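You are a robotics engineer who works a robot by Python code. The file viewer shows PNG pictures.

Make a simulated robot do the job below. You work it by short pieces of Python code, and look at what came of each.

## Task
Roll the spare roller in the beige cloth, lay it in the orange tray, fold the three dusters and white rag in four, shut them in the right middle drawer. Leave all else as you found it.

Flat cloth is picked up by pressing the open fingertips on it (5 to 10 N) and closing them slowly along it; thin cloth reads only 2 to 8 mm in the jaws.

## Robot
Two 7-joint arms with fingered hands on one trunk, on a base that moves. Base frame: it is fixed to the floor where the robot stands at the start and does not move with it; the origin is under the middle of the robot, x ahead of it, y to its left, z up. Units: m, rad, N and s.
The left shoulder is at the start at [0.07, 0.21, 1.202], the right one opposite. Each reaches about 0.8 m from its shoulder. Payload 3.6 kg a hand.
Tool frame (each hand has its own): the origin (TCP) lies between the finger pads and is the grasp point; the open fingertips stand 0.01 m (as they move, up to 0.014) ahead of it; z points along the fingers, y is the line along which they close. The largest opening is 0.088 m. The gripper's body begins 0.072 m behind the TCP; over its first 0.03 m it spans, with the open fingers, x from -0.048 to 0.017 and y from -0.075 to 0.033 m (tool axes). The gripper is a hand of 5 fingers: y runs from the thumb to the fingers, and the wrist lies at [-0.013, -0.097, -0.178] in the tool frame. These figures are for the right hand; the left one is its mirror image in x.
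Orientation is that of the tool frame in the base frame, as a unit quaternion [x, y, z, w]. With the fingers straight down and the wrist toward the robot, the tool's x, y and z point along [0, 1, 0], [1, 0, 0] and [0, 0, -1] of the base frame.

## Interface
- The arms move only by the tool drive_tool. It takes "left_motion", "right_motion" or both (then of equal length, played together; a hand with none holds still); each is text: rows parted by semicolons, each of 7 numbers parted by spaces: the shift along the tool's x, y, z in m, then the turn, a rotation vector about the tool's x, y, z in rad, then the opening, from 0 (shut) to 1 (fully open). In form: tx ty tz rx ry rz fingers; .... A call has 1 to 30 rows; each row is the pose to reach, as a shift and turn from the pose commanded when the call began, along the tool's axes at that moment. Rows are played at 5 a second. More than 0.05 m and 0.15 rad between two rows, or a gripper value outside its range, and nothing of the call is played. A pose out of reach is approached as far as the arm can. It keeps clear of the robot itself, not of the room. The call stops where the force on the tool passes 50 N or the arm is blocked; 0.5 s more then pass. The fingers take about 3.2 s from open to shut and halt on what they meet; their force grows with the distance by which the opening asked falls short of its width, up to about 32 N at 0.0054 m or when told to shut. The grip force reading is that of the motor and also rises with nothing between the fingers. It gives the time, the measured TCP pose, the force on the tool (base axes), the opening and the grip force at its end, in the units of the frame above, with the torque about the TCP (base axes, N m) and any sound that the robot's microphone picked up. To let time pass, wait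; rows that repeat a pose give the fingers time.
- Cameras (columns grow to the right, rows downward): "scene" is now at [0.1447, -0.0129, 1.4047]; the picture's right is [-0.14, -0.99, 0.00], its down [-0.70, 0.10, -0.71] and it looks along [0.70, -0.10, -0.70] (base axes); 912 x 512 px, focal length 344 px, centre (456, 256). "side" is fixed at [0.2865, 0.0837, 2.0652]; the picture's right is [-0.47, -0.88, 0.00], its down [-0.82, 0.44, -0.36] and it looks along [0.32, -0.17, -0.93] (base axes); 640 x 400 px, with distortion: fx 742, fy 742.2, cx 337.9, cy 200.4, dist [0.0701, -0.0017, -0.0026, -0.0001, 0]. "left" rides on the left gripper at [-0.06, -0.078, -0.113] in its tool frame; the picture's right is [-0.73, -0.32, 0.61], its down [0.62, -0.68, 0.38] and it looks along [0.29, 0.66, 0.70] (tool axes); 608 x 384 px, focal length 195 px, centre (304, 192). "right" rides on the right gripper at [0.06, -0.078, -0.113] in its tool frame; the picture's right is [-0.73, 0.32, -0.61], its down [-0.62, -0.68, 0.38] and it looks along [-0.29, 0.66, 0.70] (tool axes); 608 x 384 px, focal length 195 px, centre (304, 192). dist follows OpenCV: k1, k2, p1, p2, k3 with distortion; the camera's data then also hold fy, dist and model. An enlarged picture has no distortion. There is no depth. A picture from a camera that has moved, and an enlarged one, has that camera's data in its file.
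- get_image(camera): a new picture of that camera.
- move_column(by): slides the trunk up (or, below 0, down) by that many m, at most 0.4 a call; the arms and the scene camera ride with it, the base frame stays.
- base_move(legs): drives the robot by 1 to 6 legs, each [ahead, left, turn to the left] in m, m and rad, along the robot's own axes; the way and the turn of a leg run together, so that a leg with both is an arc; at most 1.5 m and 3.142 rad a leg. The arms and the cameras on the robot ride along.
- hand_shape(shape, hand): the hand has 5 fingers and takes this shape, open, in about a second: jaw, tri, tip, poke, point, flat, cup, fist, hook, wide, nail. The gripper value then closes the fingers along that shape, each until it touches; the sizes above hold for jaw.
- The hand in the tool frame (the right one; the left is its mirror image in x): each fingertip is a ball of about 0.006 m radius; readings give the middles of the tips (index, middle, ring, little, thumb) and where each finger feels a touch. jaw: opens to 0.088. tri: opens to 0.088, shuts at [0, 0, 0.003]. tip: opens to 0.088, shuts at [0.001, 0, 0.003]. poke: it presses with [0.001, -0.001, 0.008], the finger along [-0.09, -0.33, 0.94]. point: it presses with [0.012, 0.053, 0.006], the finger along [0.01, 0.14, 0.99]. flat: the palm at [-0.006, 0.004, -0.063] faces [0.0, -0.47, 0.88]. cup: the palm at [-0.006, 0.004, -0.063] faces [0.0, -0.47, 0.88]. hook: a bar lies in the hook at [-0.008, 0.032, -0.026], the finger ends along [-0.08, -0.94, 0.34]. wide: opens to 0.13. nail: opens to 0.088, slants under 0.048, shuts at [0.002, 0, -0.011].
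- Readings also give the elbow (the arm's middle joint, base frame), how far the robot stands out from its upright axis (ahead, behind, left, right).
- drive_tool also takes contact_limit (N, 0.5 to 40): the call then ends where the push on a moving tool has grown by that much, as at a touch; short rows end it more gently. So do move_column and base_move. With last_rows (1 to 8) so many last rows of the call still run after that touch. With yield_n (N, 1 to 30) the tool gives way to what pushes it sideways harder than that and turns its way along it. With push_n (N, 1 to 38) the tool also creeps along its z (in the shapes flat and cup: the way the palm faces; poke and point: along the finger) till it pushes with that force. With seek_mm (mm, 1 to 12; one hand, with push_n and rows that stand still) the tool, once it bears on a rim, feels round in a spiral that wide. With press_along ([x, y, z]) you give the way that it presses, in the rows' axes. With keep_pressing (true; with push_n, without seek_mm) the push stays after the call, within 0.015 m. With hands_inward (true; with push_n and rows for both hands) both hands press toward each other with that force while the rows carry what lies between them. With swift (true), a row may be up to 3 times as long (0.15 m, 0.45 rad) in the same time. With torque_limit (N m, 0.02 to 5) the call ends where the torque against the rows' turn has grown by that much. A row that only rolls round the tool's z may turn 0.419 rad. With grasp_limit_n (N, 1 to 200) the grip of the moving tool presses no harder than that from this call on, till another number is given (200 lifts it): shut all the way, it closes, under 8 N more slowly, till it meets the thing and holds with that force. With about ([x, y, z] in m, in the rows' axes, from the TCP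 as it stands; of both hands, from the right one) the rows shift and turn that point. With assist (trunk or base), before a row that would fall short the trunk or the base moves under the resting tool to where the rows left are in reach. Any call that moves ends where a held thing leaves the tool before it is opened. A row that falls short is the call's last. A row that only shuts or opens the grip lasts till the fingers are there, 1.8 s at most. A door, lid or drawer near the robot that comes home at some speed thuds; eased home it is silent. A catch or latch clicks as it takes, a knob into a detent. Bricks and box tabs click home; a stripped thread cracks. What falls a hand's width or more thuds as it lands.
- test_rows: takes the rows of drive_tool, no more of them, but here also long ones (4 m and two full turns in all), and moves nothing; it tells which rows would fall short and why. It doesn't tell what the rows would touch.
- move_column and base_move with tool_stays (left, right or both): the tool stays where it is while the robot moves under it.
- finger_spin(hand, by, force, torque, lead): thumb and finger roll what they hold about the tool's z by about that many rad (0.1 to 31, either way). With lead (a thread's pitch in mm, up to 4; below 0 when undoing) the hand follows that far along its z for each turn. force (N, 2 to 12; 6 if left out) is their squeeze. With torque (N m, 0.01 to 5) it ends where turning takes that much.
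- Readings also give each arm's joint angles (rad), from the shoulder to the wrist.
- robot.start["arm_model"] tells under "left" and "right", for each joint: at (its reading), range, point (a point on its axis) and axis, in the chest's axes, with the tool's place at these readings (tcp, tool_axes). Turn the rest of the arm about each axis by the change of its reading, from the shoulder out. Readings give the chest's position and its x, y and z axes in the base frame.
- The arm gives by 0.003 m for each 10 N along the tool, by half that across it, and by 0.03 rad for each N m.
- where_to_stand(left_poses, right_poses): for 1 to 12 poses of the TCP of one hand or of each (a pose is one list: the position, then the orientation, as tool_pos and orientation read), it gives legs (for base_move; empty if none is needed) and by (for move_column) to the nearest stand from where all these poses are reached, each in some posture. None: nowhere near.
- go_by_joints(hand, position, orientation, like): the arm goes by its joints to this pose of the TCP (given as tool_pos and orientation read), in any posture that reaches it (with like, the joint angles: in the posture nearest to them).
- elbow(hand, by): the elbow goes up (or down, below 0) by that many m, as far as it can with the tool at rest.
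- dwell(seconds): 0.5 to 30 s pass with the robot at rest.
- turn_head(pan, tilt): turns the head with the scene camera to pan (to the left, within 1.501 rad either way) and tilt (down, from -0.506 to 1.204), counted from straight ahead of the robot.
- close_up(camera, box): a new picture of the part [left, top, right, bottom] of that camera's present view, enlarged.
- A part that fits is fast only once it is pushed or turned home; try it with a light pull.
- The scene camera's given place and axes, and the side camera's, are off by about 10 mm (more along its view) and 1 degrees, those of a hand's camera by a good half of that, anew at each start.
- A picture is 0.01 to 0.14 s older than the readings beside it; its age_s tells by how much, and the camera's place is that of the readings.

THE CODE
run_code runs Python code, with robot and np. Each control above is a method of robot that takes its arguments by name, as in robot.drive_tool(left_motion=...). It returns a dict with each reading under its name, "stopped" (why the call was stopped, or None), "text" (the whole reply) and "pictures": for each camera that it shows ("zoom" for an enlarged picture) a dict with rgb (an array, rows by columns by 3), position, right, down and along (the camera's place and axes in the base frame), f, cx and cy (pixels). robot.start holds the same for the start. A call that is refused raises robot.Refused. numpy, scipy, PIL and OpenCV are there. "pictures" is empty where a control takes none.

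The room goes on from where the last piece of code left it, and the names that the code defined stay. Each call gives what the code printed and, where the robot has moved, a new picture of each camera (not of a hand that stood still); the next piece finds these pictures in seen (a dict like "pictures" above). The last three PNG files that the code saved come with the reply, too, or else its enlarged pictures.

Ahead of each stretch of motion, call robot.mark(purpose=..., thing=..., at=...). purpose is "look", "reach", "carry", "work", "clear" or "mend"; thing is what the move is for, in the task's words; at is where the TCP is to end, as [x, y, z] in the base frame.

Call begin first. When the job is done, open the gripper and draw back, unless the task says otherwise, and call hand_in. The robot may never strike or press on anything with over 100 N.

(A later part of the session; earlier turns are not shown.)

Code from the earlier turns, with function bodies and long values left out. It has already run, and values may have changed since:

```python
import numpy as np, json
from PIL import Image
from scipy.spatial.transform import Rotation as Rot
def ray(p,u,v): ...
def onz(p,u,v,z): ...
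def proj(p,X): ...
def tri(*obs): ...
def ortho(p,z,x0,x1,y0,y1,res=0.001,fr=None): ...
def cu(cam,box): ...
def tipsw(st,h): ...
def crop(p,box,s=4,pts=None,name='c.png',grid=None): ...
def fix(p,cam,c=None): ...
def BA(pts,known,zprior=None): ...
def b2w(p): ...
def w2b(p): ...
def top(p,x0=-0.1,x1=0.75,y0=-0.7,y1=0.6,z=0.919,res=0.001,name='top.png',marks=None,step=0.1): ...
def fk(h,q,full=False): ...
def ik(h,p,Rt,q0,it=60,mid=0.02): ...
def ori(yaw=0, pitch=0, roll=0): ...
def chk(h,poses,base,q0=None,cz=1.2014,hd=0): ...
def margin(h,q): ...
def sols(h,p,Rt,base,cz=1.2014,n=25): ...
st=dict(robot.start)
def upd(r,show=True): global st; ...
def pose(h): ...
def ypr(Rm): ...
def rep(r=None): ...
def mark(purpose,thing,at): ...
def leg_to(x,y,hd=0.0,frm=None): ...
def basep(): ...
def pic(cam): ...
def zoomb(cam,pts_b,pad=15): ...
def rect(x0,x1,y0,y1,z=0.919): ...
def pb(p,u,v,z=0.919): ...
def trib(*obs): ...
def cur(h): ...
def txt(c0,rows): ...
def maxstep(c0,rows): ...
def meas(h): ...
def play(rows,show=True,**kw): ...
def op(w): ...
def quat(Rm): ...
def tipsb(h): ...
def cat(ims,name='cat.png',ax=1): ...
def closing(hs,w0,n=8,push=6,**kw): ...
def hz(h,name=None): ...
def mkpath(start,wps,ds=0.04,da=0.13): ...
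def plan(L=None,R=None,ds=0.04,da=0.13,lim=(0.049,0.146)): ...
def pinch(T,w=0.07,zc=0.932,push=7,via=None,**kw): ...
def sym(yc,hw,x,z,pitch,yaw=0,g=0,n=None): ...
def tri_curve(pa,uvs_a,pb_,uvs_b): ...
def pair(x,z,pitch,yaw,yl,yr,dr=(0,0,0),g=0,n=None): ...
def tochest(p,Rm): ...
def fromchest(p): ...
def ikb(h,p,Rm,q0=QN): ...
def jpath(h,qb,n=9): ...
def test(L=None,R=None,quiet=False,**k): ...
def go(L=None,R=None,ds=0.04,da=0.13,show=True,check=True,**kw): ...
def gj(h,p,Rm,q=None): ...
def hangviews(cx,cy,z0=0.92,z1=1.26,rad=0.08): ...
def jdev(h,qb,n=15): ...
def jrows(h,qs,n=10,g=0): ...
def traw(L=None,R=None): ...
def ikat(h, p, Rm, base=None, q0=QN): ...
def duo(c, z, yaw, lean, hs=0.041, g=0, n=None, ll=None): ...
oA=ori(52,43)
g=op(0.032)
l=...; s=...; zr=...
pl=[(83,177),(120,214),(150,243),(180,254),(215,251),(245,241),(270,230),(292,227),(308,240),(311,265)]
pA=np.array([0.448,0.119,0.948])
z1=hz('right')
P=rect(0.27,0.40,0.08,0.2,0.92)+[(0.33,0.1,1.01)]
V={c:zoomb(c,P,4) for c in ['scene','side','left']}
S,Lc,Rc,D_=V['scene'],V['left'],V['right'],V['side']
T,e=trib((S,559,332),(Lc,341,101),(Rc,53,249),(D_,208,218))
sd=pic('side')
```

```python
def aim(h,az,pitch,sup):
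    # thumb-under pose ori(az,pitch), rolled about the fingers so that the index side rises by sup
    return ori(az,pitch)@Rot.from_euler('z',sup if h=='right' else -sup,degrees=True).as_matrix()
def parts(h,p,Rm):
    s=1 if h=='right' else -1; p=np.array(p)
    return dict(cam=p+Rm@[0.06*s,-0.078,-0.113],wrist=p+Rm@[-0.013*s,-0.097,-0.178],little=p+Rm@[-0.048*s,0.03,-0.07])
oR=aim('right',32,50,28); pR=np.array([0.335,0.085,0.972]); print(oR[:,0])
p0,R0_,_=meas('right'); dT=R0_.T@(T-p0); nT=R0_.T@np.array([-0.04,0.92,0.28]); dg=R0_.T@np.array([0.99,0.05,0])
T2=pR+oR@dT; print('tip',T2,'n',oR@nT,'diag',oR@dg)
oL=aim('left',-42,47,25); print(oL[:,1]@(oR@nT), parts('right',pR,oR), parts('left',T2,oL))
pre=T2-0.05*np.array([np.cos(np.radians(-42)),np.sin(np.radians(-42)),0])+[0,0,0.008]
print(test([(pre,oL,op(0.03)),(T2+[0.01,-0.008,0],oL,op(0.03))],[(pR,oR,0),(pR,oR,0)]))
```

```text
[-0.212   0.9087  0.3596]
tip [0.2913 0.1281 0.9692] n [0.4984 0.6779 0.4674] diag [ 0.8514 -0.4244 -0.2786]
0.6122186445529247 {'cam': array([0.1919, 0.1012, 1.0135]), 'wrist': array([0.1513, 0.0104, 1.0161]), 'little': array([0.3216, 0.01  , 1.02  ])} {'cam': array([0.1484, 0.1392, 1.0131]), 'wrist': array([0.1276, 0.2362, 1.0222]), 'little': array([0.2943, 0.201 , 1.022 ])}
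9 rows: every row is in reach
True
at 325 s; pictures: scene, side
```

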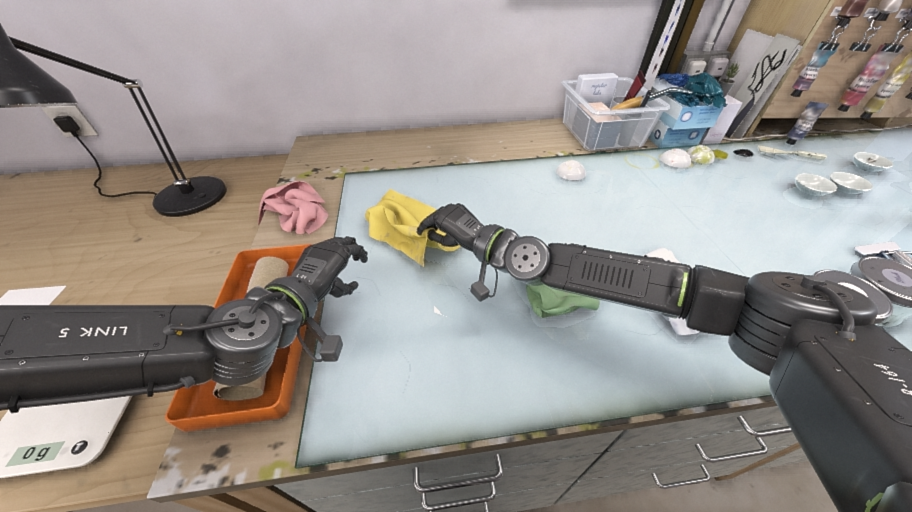

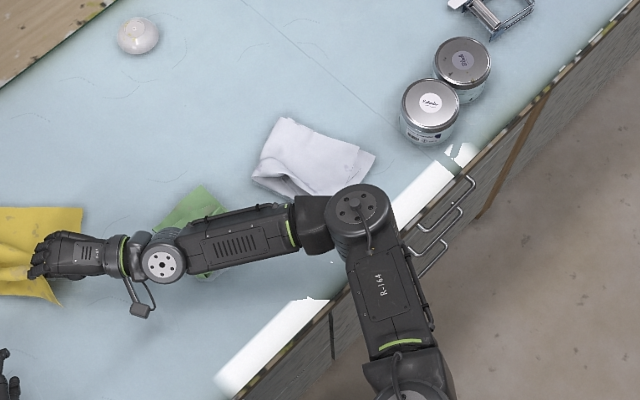

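```python
oR=aim('right',45,50,28); pR=np.array([0.335,0.09,0.972])
T2=pR+oR@dT; print('tip',T2,'n',oR@nT,'diag',oR@dg)
oL=aim('left',-38,47,25); print(oL[:,1]@(oR@nT), parts('right',pR,oR), parts('left',T2,oL))
pre=T2-0.042*np.array([np.cos(np.radians(-38)),np.sin(np.radians(-38)),0])+[0,0,0.0]
mark('reach','yellow duster',pre)
r=go([(pre,oL,op(0.03),6)],[(pR,oR,0,6)])
P=rect(0.25,0.35,0.09,0.18,0.92)+[(0.3,0.1,1.0)]
V={c:zoomb(c,P,4) for c in ['scene','side']}; V['right']=hz('right'); V['left']=hz('left')
Image.fromarray(V['scene']['rgb']).save('a.png'); cat([V['left'],V['right']],'b.png'); Image.fromarray(V['side']['rgb']).save('c.png')
```

```text
tip [0.2827 0.1222 0.9692] n [0.3331 0.7726 0.4674] diag [ 0.925  -0.222  -0.2786]
0.5220372317531156 {'cam': array([0.1919, 0.0736, 1.0135]), 'wrist': array([ 0.1728, -0.024 ,  1.0161]), 'little': array([0.3388, 0.014 , 1.02  ])} {'cam': array([0.1394, 0.1233, 1.0131]), 'wrist': array([0.1119, 0.2186, 1.0222]), 'little': array([0.2806, 0.1951, 1.022 ])}
t=327.2 stop=None base=[-0.297  0.11  -0.001] cz=1.201
  L p=[0.2493 0.1475 0.9692] ypr=[ -3.4  41.6 -24.6] w=0.0302 g=0.0 F=[-1.5  0.  -0.2] q=[1.4, 0.71, -2.0, 2.04, -0.47, -1.02, 2.28]
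  R p=[0.3346 0.0895 0.9723] ypr=[ 5.5 42.9 28.8] w=0.0000 g=32.2 F=[-0.8  1.7  2.4] q=[1.18, 0.63, -1.62, 1.66, 2.6, 0.6, -0.92]
  | left joints allow a turn about the tool's z of: [1.745, -0.698] | right joints allow a turn about the tool's z of: [0.175, -0.349]
at 327 s; pictures: scene, right, left, side, a.png, b.png, c.png
```

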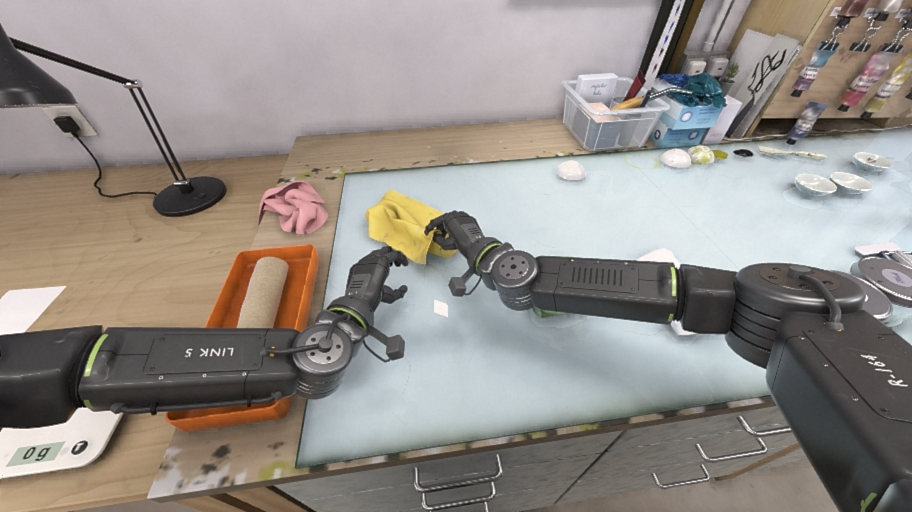

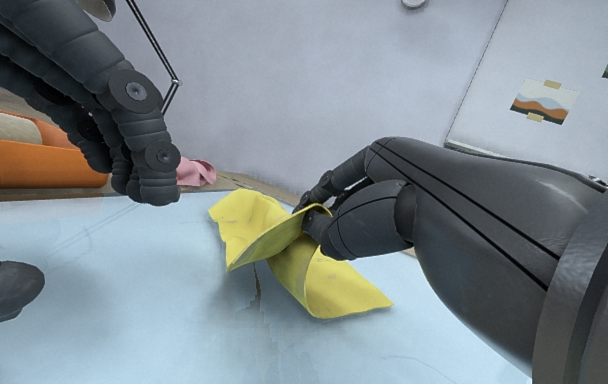

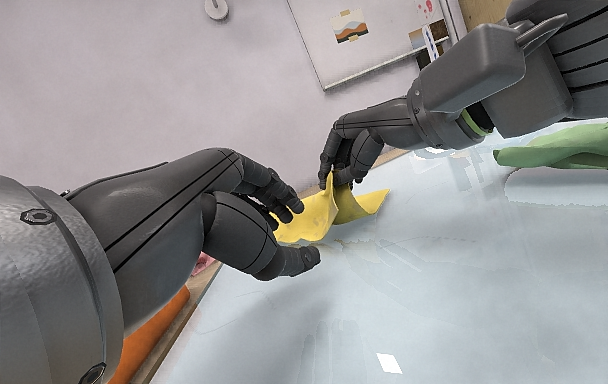

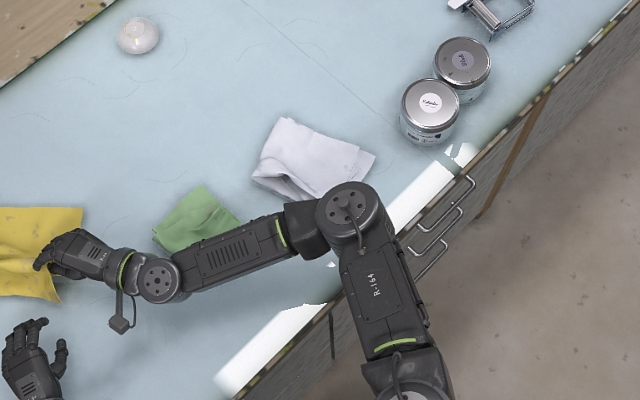

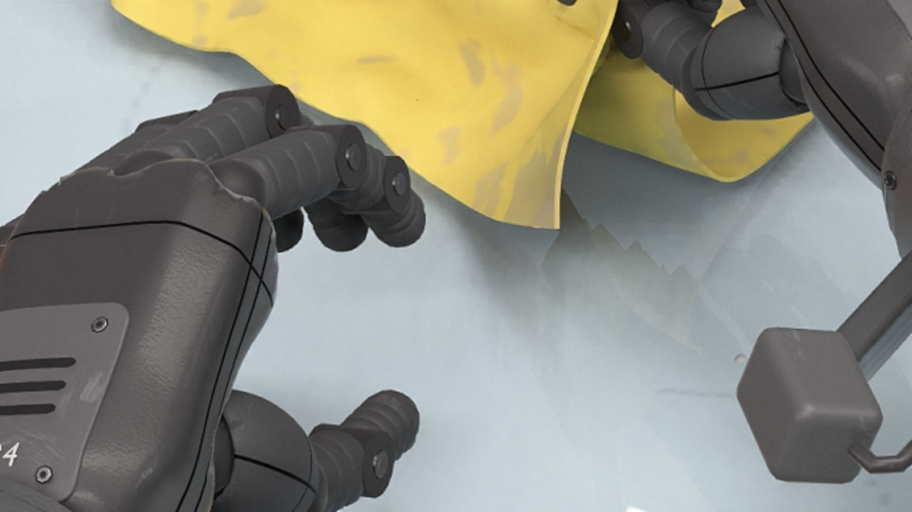

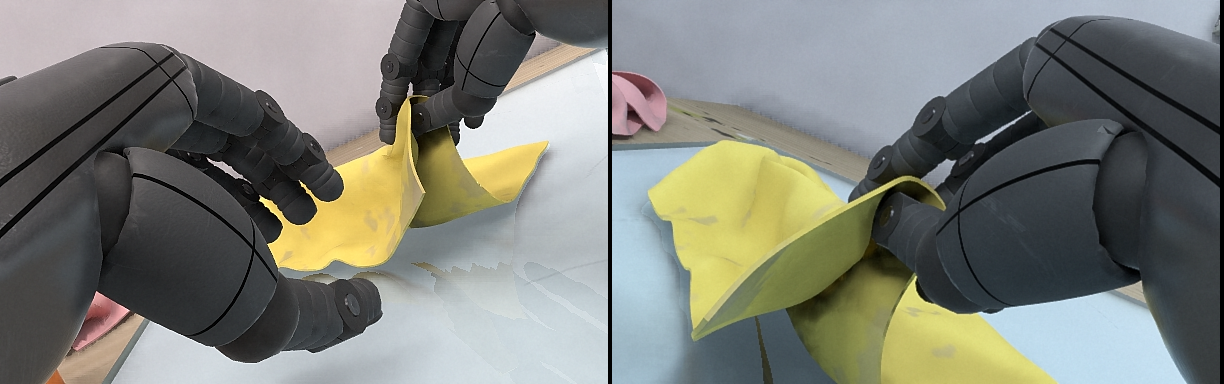

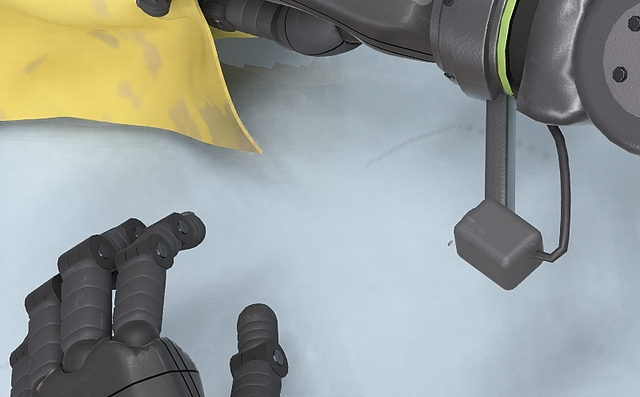

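```python
S,Lc,Rc,D_=V['scene'],V['left'],V['right'],V['side']
T,e=trib((S,559,229),(Lc,425,192),(Rc,82,338),(D_,262,153)); print('tip',T,e)
E1=tri_curve(S,[(560,180),(570,135),(585,90),(602,45)],Rc,[(82,338),(105,305),(140,270),(185,240),(235,205),(270,185),(290,178)]); print(E1)
E2=tri_curve(S,[(528,226),(495,219),(455,198),(420,175)],Lc,[(425,192),(418,210),(410,226),(398,245),(385,262),(365,264)]); print(E2)
E2b=tri_curve(S,[(528,226),(495,219),(455,198)],D_,[(262,153),(235,150),(210,145),(180,134),(140,125)]); print(E2b)
print(tipsb('left'),tipsb('right'))
```

```text
tip [0.2784 0.1077 0.9605] [0.0007, 0.0009, 0.0024, 0.0013]
[[0.2833 0.1057 0.9713 0.    ]
 [0.2919 0.1024 0.9763 0.    ]
 [0.2986 0.098  0.9833 0.    ]
 [0.3052 0.0932 0.9903 0.    ]]
[[0.2917 0.1139 0.949  0.    ]
 [0.3071 0.1216 0.9367 0.    ]
 [0.3291 0.1311 0.923  0.0001]
 [0.338  0.1388 0.9232 0.0005]]
[[0.2918 0.1139 0.9489 0.    ]
 [0.3073 0.1216 0.9364 0.    ]
 [0.3309 0.1313 0.9212 0.    ]]
[[0.2657 0.1406 0.9823]
 [0.2697 0.1535 0.9779]
 [0.2733 0.1677 0.9761]
 [0.2723 0.1819 0.98  ]
 [0.2339 0.1477 0.9528]] [[0.3407 0.0983 0.9781]
 [0.3352 0.0823 0.9647]
 [0.3439 0.0696 0.9631]
 [0.3435 0.0531 0.9674]
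 [0.336  0.0909 0.9777]]
at 327 s; pictures: none, as the robot has not moved
```

```python
def hmodel(h,p,Rm,w=0.0):
    s=1 if h=='right' else -1; a=w/2; S_=[]
    for x,dz in ((0.006,0),(-0.009,0),(-0.024,-0.003),(-0.038,-0.014)):
        S_+=[(x,0.006+a,0.002+dz,0.007),(x,0.020+a*0.9,-0.018+dz,0.009),(x,0.032+a*0.6,-0.042+dz*.5,0.010),(x,0.024+a*0.2,-0.068,0.011)]
    S_+=[(0,-0.007-a,0.002,0.007),(0,-0.02-a*0.85,-0.016,0.009),(0,-0.032-a*0.6,-0.036,0.012),(0,-0.035-a*0.3,-0.06,0.018)]
    S_+=[(-0.015,0.0,-0.085,0.032),(-0.015,-0.03,-0.105,0.033),(-0.013,-0.06,-0.135,0.038),(-0.013,-0.097,-0.178,0.047),(0.063,-0.085,-0.12,0.021),(0.035,-0.08,-0.135,0.012),(0.05,-0.1,-0.15,0.012)]
    S_=np.array(S_); P=S_[:,:3]*[s,1,1]
    return np.array(p)+P@Rm.T,S_[:,3]
def hclear(A,B_):
    return (np.linalg.norm(A[0][:,None]-B_[0][None],axis=2)-A[1][:,None]-B_[1][None]).min()
n=np.array([-0.1,0.93,0.38]); n/=np.linalg.norm(n); dg=np.array([0.99,0.06,0.11]); Pp=T+0.017*dg
HR=hmodel('right',*meas('right')[:2]); res=[]
for az in range(-90,21,10):
    for pit in range(0,81,10):
        for sup in range(-110,100,10):
            o=aim('left',az,pit,sup); HL=hmodel('left',Pp,o,0.026)
            c=hclear(HL,HR); zmin=(HL[0][:,2]-HL[1]).min()
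            if c>0.008 and zmin>0.926: res.append((abs(n@o[:,1]),n@o[:,1],dg@o[:,2],az,pit,sup,c,zmin))
res=np.array(res)
for sg in (1,-1):
    q=res[res[:,1]*sg>0]; q=q[np.argsort(-(q[:,0]+0.5*q[:,2]))][:8]; print(q.round(3))
```

```text
[[  0.642   0.642   0.568 -40.     60.     90.      0.009   0.928]
 [  0.631   0.631   0.568 -40.     60.     80.      0.011   0.932]
 [  0.642   0.642   0.481 -40.     50.     90.      0.009   0.934]
 [  0.608   0.608   0.481 -40.     50.     80.      0.013   0.937]
 [  0.642   0.642   0.378 -40.     40.     90.      0.01    0.94 ]
 [  0.524   0.524   0.517 -50.     70.     80.      0.014   0.927]
 [  0.516   0.516   0.517 -50.     70.     70.      0.017   0.932]
 [  0.585   0.585   0.378 -40.     40.     80.      0.012   0.943]]
[[   0.566   -0.566    0.562  -50.      80.    -110.       0.009    0.933]
 [   0.429   -0.429    0.417  -60.      80.    -110.       0.013    0.933]
 [   0.38    -0.38     0.379  -60.      70.    -100.       0.01     0.938]
 [   0.374   -0.374    0.379  -60.      70.    -110.       0.01     0.943]
 [   0.282   -0.282    0.259  -70.      80.    -110.       0.014    0.933]
 [   0.227   -0.227    0.228  -70.      70.    -100.       0.014    0.938]
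 [   0.224   -0.224    0.228  -70.      70.    -110.       0.013    0.943]
 [   0.24    -0.24     0.189  -70.      60.     -80.       0.009    0.935]]
at 327 s; pictures: none, as the robot has not moved
```

```python
oR=aim('right',58,45,15); pR=np.array([0.335,0.082,0.957])
oL=aim('left',-35,50,52); pre=np.array([0.25,0.128,0.958])
for o_,p_,h in ((oR,pR,'right'),(oL,pre,'left')):
    M=hmodel(h,p_,o_,0.028 if h=='left' else 0); print((M[0][:,2]-M[1]).min())
print(hclear(hmodel('left',(0.295,0.105,0.95),oL,0.026),hmodel('right',pR,oR)))
r=go([(pre,oL,op(0.028),5)],[(pR,oR,0,5)])
P=rect(0.25,0.35,0.07,0.16,0.92)+[(0.3,0.1,0.99)]
V={c:zoomb(c,P,4) for c in ['scene','side']}; V['right']=hz('right'); V['left']=hz('left')
Image.fromarray(V['scene']['rgb']).save('a.png'); cat([V['left'],V['right']],'b.png'); Image.fromarray(V['side']['rgb']).save('c.png')
```

```text
0.9438046975243813
0.9398103196882982
0.01530062956479327
t=329.0 stop=None base=[-0.297  0.109 -0.001] cz=1.201
  L p=[0.25   0.1278 0.9581] ypr=[ 28.3  28.2 -43.1] w=0.0288 g=0.0 F=[-1.8  0.5 -0.2] q=[1.14, 0.56, -1.71, 2.0, -0.29, -1.38, 2.37]
  R p=[0.3351 0.0819 0.957 ] ypr=[36.8 43.2 14.9] w=0.0000 g=32.1 F=[-0.4  1.5  1. ] q=[0.96, 0.62, -1.23, 1.45, 2.11, -0.1, -0.84]
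  | left joints allow a turn about the tool's z of: [2.618, -0.175] | right joints allow a turn about the tool's z of: [0.0, -1.571]
at 329 s; pictures: scene, right, left, side, a.png, b.png, c.png
```

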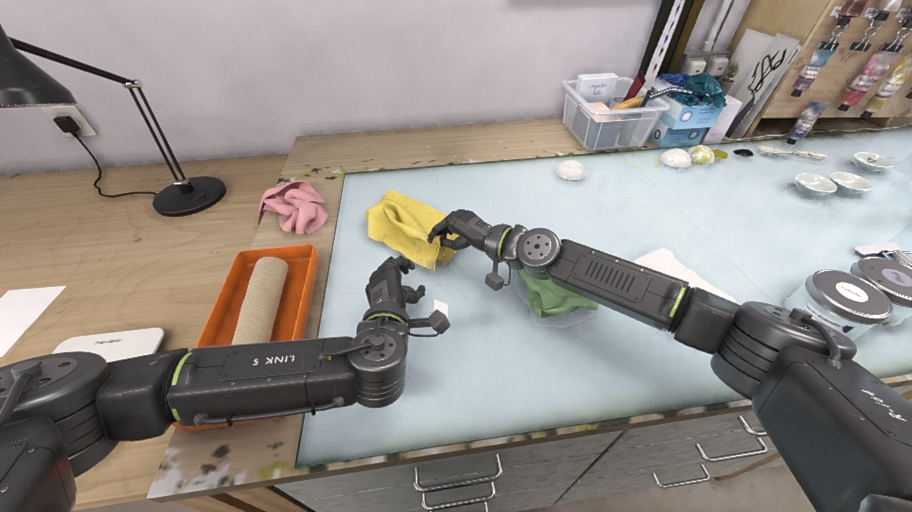

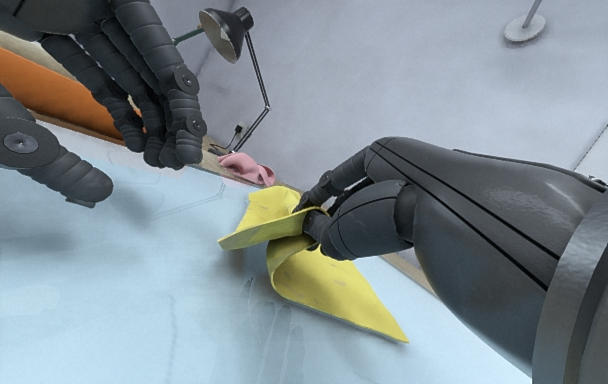

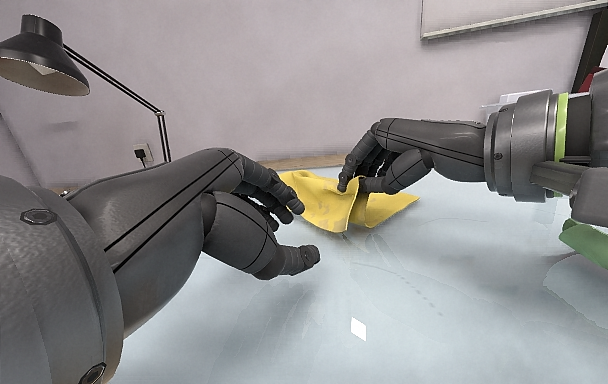

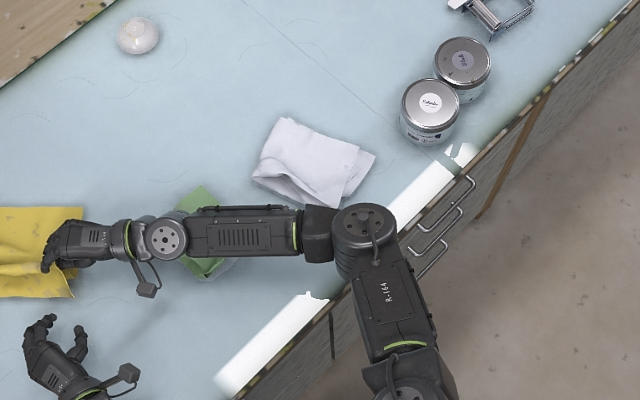

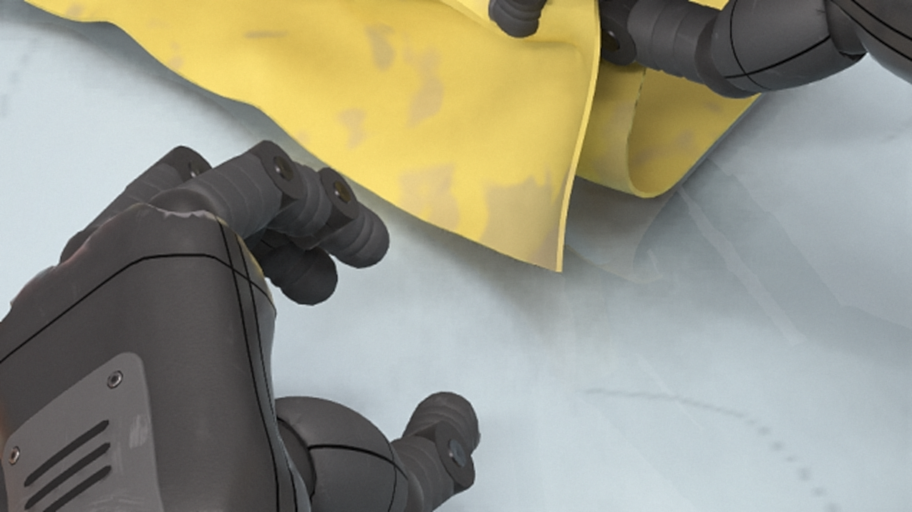

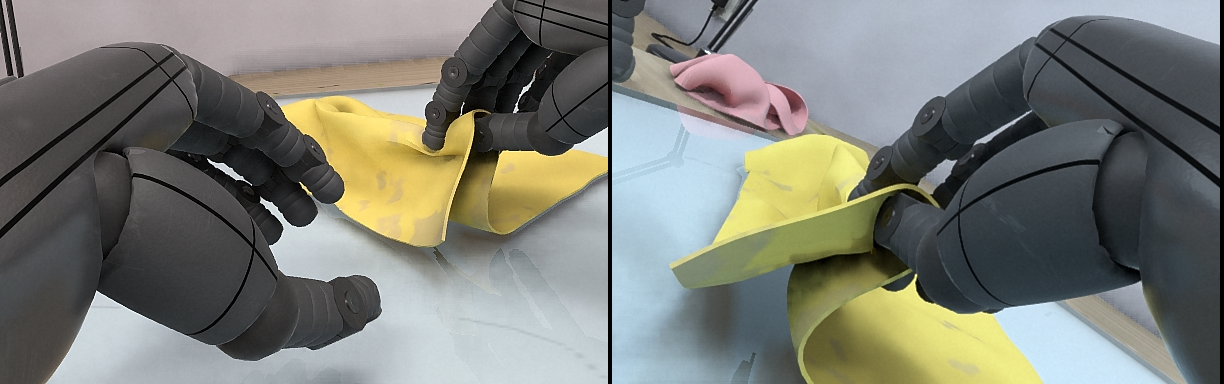

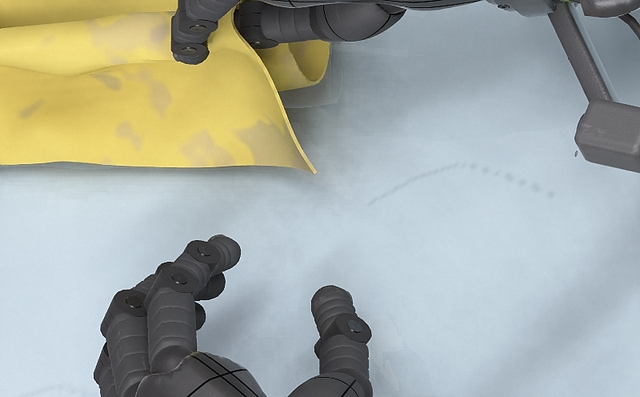

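```python
S,Lc,Rc,D_=V['scene'],V['left'],V['right'],V['side']
T,e=trib((S,561,271),(Lc,444,240),(Rc,58,267),(D_,315,173)); print('tip',T,e)
E1=tri_curve(S,[(564,220),(574,170),(588,110)],Rc,[(58,267),(100,243),(150,222),(200,205),(250,192),(285,184)]); print(E1)
E2=tri_curve(S,[(520,260),(470,238),(420,217)],D_,[(315,173),(290,168),(260,166),(220,166),(170,167)]); print(E2)
e1=E1[1,:3]-T; e2=E2[1,:3]-T; e1/=np.linalg.norm(e1); e2/=np.linalg.norm(e2)
n=np.cross(e1,e2); n/=np.linalg.norm(n); dg=(e1+e2)/np.linalg.norm(e1+e2); print('n',n,'dg',dg,np.degrees(np.arccos(e1@e2)))
Pp=T+0.018*dg; print(Pp,n@oL[:,1],dg@oL[:,2],hclear(hmodel('left',Pp,oL,0.028),hmodel('right',*meas('right')[:2])))
t=tipsb('left')-meas('left')[0]+Pp; print(t,(t-T)@n)
```

```text
tip [0.2788 0.092  0.9416] [0.0014, 0.0008, 0.0009, 0.0012]
[[0.2832 0.0891 0.9513 0.    ]
 [0.2901 0.086  0.9588 0.    ]
 [0.2989 0.0818 0.9671 0.    ]]
[[0.2944 0.0987 0.9286 0.    ]
 [0.3078 0.1089 0.923  0.    ]
 [0.3198 0.1194 0.9189 0.0001]]
n [-0.2185  0.8679  0.446 ] dg [0.9636 0.1197 0.2391] 96.59769598394952
[0.2962 0.0941 0.9459] 0.4039952171027128 0.39833892555672906 0.009045348433239304
[[0.3141 0.0968 0.9565]
 [0.3138 0.1084 0.948 ]
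 [0.3102 0.1224 0.9409]
 [0.305  0.1366 0.9407]
 [0.2818 0.0848 0.9353]] [ 0.0031  0.0094  0.0192  0.0326 -0.0097]
at 329 s; pictures: none, as the robot has not moved
```

```python
HR=hmodel('right',*meas('right')[:2])
for az,pit,sup in [(-35,50,52),(-35,55,65),(-35,55,75),(-38,58,72),(-30,45,70)]:
    o=aim('left',az,pit,sup); M=hmodel('left',Pp+[-0.001,0.002,0.001],o,0.028)
    print(az,pit,sup,round(n@o[:,1],2),round(hclear(M,HR),4),round((M[0][:,2]-M[1]).min(),4),test([(Pp,o,op(0.028))],None,quiet=True))
```

```text
-35 50 52 0.4 0.0105 0.9288 True
-35 55 65 0.52 0.013 0.9255 True
-35 55 75 0.56 0.015 0.921 True
-38 58 72 0.52 0.0139 0.9209 True
-30 45 70 0.56 0.0143 0.928 True
at 329 s; pictures: scene, side
```

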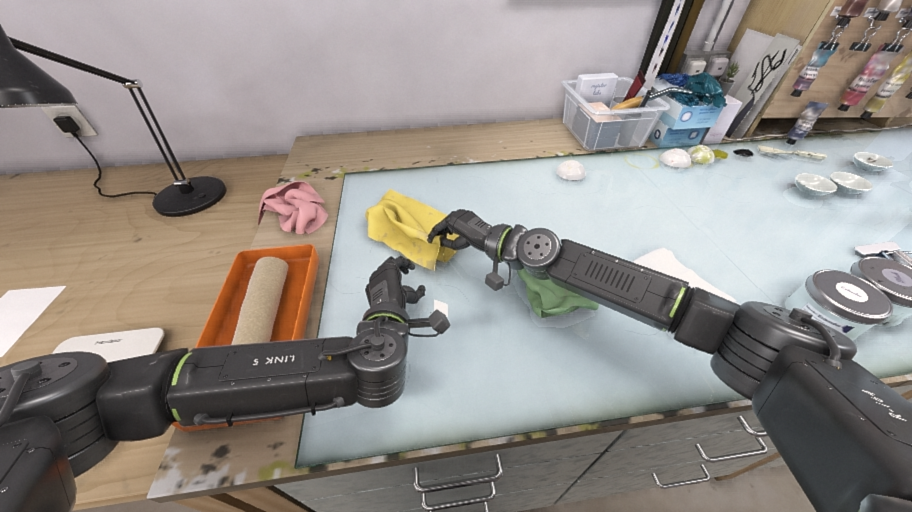

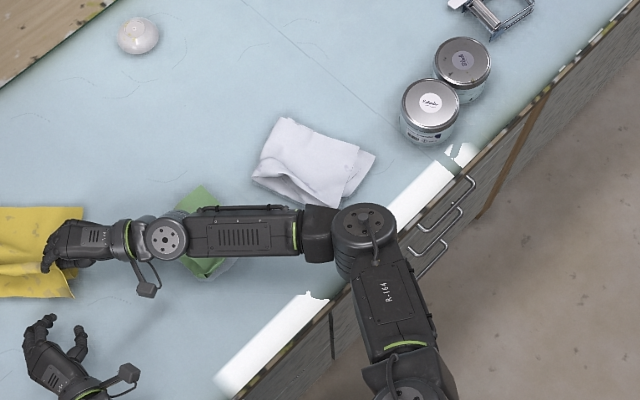

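```python
oL=aim('left',-31,46,67); Pq=Pp+[0.0,0.002,0.0015]; g=op(0.028)
print([round(hclear(hmodel('left',p,oL,0.028),HR),4) for p in (Pq+[-0.03,0.003,0.002],Pq+[-0.015,0,0],Pq)])
mark('reach','yellow duster',Pq)
r=go([(Pq+[-0.028,0.003,0.002],oL,g,3),(Pq,oL,g,3),(Pq,oL,0,2)],None)
cat([hz('left'),hz('right')],'a.png'); Image.fromarray(zoomb('scene',P,4)['rgb']).save('b.png')
```

```text
[np.float64(0.034), np.float64(0.0241), np.float64(0.0124)]
t=333.5 stop=None base=[-0.298  0.109 -0.001] cz=1.201
  L p=[0.2962 0.0959 0.9473] ypr=[ 42.4  16.6 -43.6] w=0.0000 g=32.0 F=[-1.1  0.4  0.2] q=[0.59, 0.15, -0.93, 1.72, -0.45, -1.35, 1.86]
  R p=[0.3356 0.0819 0.9568] ypr=[36.8 43.2 14.9] w=0.0000 g=32.3 F=[-0.7  1.4  1.6] q=[0.96, 0.62, -1.23, 1.44, 2.11, -0.1, -0.84]
  | left_mean force: [-1.43, 0.11, 0.1] | right_mean force: [-1.32, 1.09, 1.91] | left joints allow a turn about the tool's z of: [6.283, -0.349]
at 334 s; pictures: scene, left, side, a.png, b.png
```

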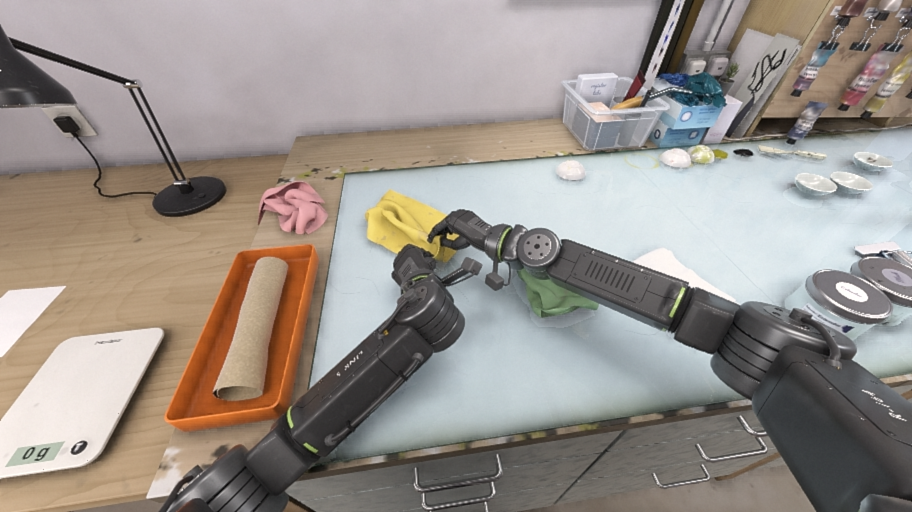

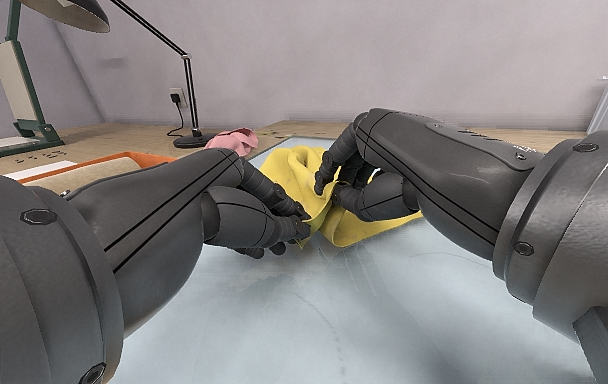

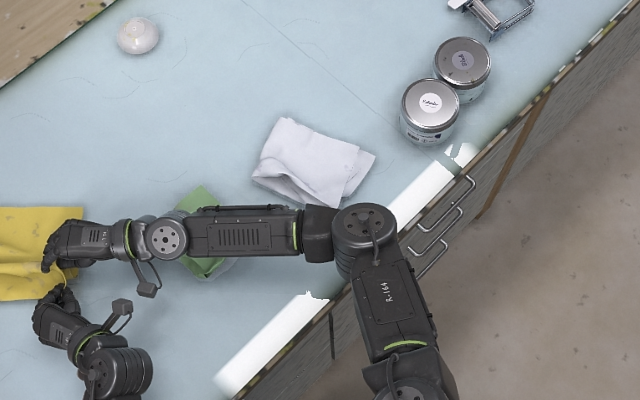

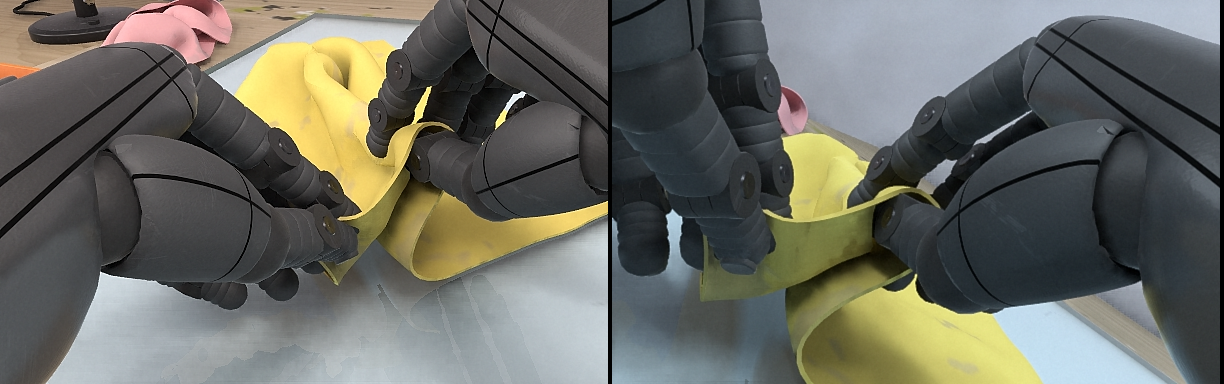

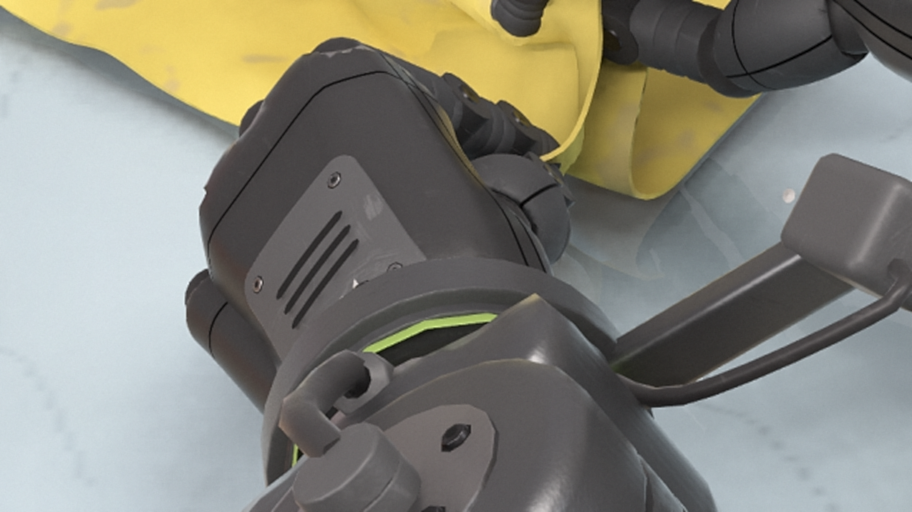

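```python
dtool=np.array([-np.sin(np.radians(48)),0,np.cos(np.radians(48))])
dC=np.array([0.42,0.2,-0.88]); dC/=np.linalg.norm(dC); nC=np.array([0.9,0.43,0]); nC=nC-(nC@dC)*dC; nC/=np.linalg.norm(nC)
q0=np.array(st['left_joint angles']); res=[]
for pos in [(0.24,0.12,1.19),(0.28,0.16,1.19)]:
  for yaw in range(-40,41,10):
    for pit in range(0,61,15):
        for rol in range(0,51,10):
            o=ori(yaw,pit,rol); q,ep,er=ikb('left',pos,o)
            if ep<1e-3 and er<5e-3: res.append((np.degrees(np.arccos(np.clip((o@dtool)@dC,-1,1))),np.degrees(np.arccos(np.clip(o[:,1]@nC,-1,1))),pos[1],yaw,pit,rol,*q))
res=np.array(res); print(res[np.argsort(res[:,0]**2+res[:,1]**2)][:14].round(2))
```

```text
[[ 25.33  13.77   0.12  10.    30.    30.     2.57  -0.28  -2.36   1.64   1.54  -1.38   1.72]
 [ 25.33  13.77   0.16  10.    30.    30.     2.47  -0.15  -2.39   1.62   1.39  -1.38   1.68]
 [ 20.09  22.42   0.16   0.    30.    40.     2.47  -0.16  -2.4    1.66   1.3   -1.38   1.6 ]
 [ 20.09  22.42   0.12   0.    30.    40.     2.58  -0.3   -2.37   1.68   1.46  -1.38   1.64]
 [ 30.63   5.31   0.16  20.    30.    20.     2.47  -0.14  -2.39   1.59   1.45  -1.38   1.79]
 [ 30.63   5.31   0.12  20.    30.    20.     2.57  -0.27  -2.36   1.62   1.61  -1.38   1.84]
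 [ 27.81  19.33   0.12  10.    15.    30.     2.51  -0.19  -2.31   1.51   1.7   -1.38   1.42]
 [ 27.81  19.33   0.16  10.    15.    30.     2.41  -0.07  -2.31   1.46   1.56  -1.38   1.35]
 [ 15.24  31.07   0.12 -10.    30.    50.     2.59  -0.32  -2.38   1.74   1.36  -1.38   1.6 ]
 [ 15.24  31.07   0.16 -10.    30.    50.     2.48  -0.18  -2.43   1.72   1.19  -1.38   1.55]
 [ 22.21  26.96   0.12   0.    15.    40.     2.51  -0.21  -2.3    1.56   1.6   -1.38   1.31]
 [ 22.21  26.96   0.16   0.    15.    40.     2.41  -0.08  -2.31   1.52   1.45  -1.38   1.25]
 [ 32.92  13.86   0.16  20.    15.    20.     2.42  -0.05  -2.31   1.44   1.63  -1.38   1.5 ]
 [ 35.94   4.44   0.16  30.    30.    10.     2.48  -0.13  -2.39   1.58   1.5   -1.38   1.93]]
at 334 s; pictures: none, as the robot has not moved
```

```python
pR,RR,_=meas('right'); pL,RL,_=meas('left'); u=np.array([np.cos(np.radians(62)),np.sin(np.radians(62)),0]); g=op(0.024)
WR=[(pR,RR,g,1),(pR-0.04*u+[0,0,0.006],RR,g,3),(pR-0.08*u+[0,0,0.045],ori(35,30,20),op(0.028),3),((0.26,-0.04,1.035),ori(15,12,32),op(0.028),4),((0.25,-0.045,1.035),ori(10,10,36),op(0.028),5)]
WL=[(pL,RL,0,1),(pL,RL,0,3),(pL+[-0.012,0.012,0.03],ori(28,24,-28),0,3),((0.27,0.125,1.085),ori(10,28,-5),0,4),((0.255,0.13,1.19),ori(0,28,20),0,5)]
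if test(WL,WR):
    mark('work','yellow duster',WL[-1][0])
    r=go(WL,WR)
    upd(robot.dwell(seconds=1.5),False)
    P=rect(0.18,0.45,0.02,0.25)+rect(0.2,0.3,0.05,0.2,1.1)
    V={c:zoomb(c,P,4) for c in ['scene','side','left','right']}
    Image.fromarray(V['scene']['rgb']).save('a.png'); cat([V['left'],V['right']],'b.png'); Image.fromarray(V['side']['rgb']).save('c.png')
```

```text
16 rows: left hand would fall short: row 10, 11, 12, 13, 14, 15, 16 (row 10: the arm would meet the robot's body; short by 0.022 m and 0.07 rad; another posture of the arm reaches the last pose; with assist the robot looks for a place from which the rows are in reach)
at 334 s; pictures: scene, side
```

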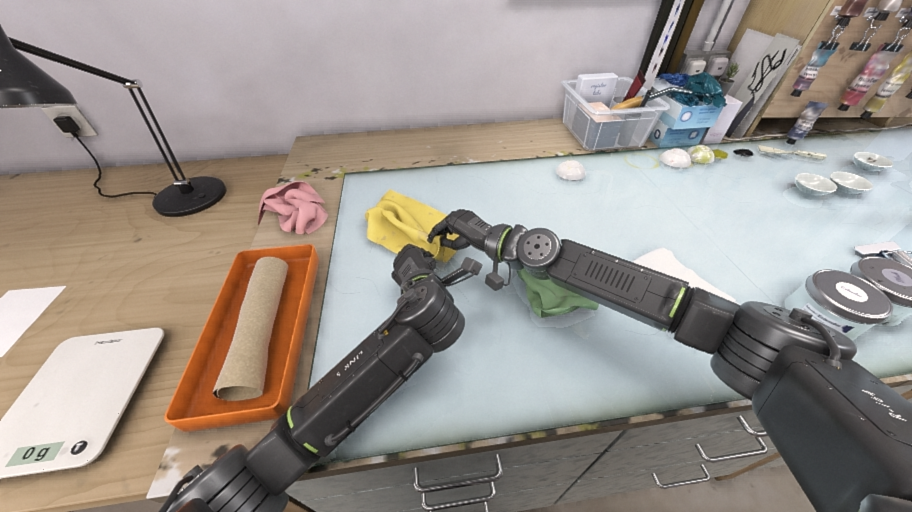

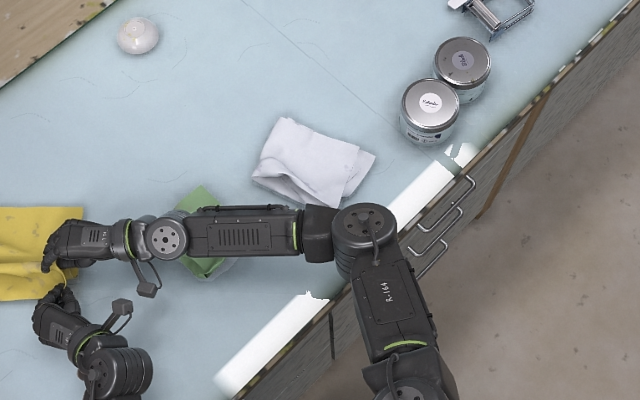

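```python
print(w2b(st['left_elbow']))
base_=[(pL,RL,0,1),(pL,RL,0,3)]
for mid1,mid2,end in [(((0.29,0.115,0.98),ori(15,24,-30)),((0.275,0.14,1.085),ori(-15,28,-8)),((0.26,0.15,1.19),ori(-5,28,15))),
                      (((0.29,0.115,0.98),ori(10,28,-28)),((0.275,0.16,1.085),ori(-25,32,-5)),((0.26,0.16,1.19),ori(-10,35,20))),
                      (((0.29,0.115,0.98),ori(10,28,-28)),((0.275,0.16,1.085),ori(-25,32,-5)),((0.28,0.16,1.19),ori(0,45,10))),
                      (((0.29,0.115,0.98),ori(10,28,-28)),((0.275,0.16,1.085),ori(-25,32,-5)),((0.26,0.16,1.19),ori(-20,30,10)))]:
    WL=base_+[mid1+(0,3),mid2+(0,4),end+(0,5)]
    print(test(WL,WR))
```

```text
[-0.0454  0.3426  0.956 ]
19 rows: every row is in reach
True
21 rows: every row is in reach
True
22 rows: every row is in reach
True
20 rows: every row is in reach
True
at 334 s; pictures: scene, side
```

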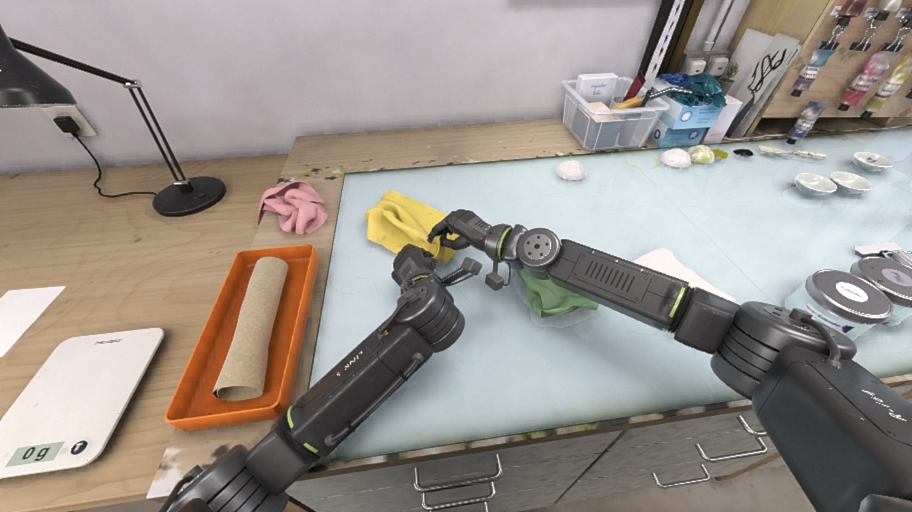

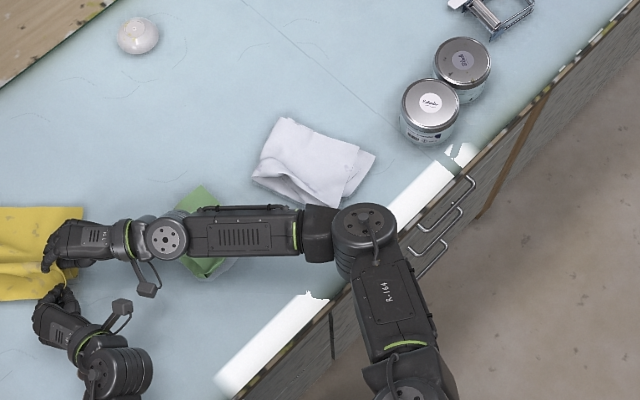

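```python
WL=base_+[((0.292,0.115,0.985),ori(8,27,-28),0,3),((0.275,0.14,1.085),ori(-15,28,-8),0,4),((0.26,0.145,1.19),ori(-5,28,15),0,5)]
mark('work','yellow duster',WL[-1][0])
r=go(WL,WR); print(w2b(st['left_elbow']))
upd(robot.dwell(seconds=1.5),False)
P=rect(0.18,0.45,0.02,0.25)+rect(0.2,0.3,0.05,0.2,1.1)
V={c:zoomb(c,P,4) for c in ['scene','side','left','right']}
Image.fromarray(V['scene']['rgb']).save('a.png'); cat([V['left'],V['right']],'b.png'); Image.fromarray(V['side']['rgb']).save('c.png')
```

```text
t=338.7 stop=None base=[-0.298  0.109 -0.001] cz=1.201
  L p=[0.2605 0.1462 1.19  ] ypr=[-4.8 27.9 14.8] w=0.0000 g=31.8 F=[ 0.4 -0.4 -0.4] q=[2.22, 0.36, -1.95, 1.95, 0.93, -1.42, 1.59]
  R p=[ 0.2506 -0.0454  1.0356] ypr=[10.4 10.2 35.9] w=0.0280 g=0.1 F=[-0.8  1.3  0.9] q=[2.19, 0.91, -2.54, 1.91, 2.09, -0.02, 0.46]
  | left joints allow a turn about the tool's z of: [2.443, -1.047] | right joints allow a turn about the tool's z of: [0.0, 0.0]
[0.0116 0.4013 1.373 ]
at 341 s; pictures: scene, right, left, side, a.png, b.png, c.png
```

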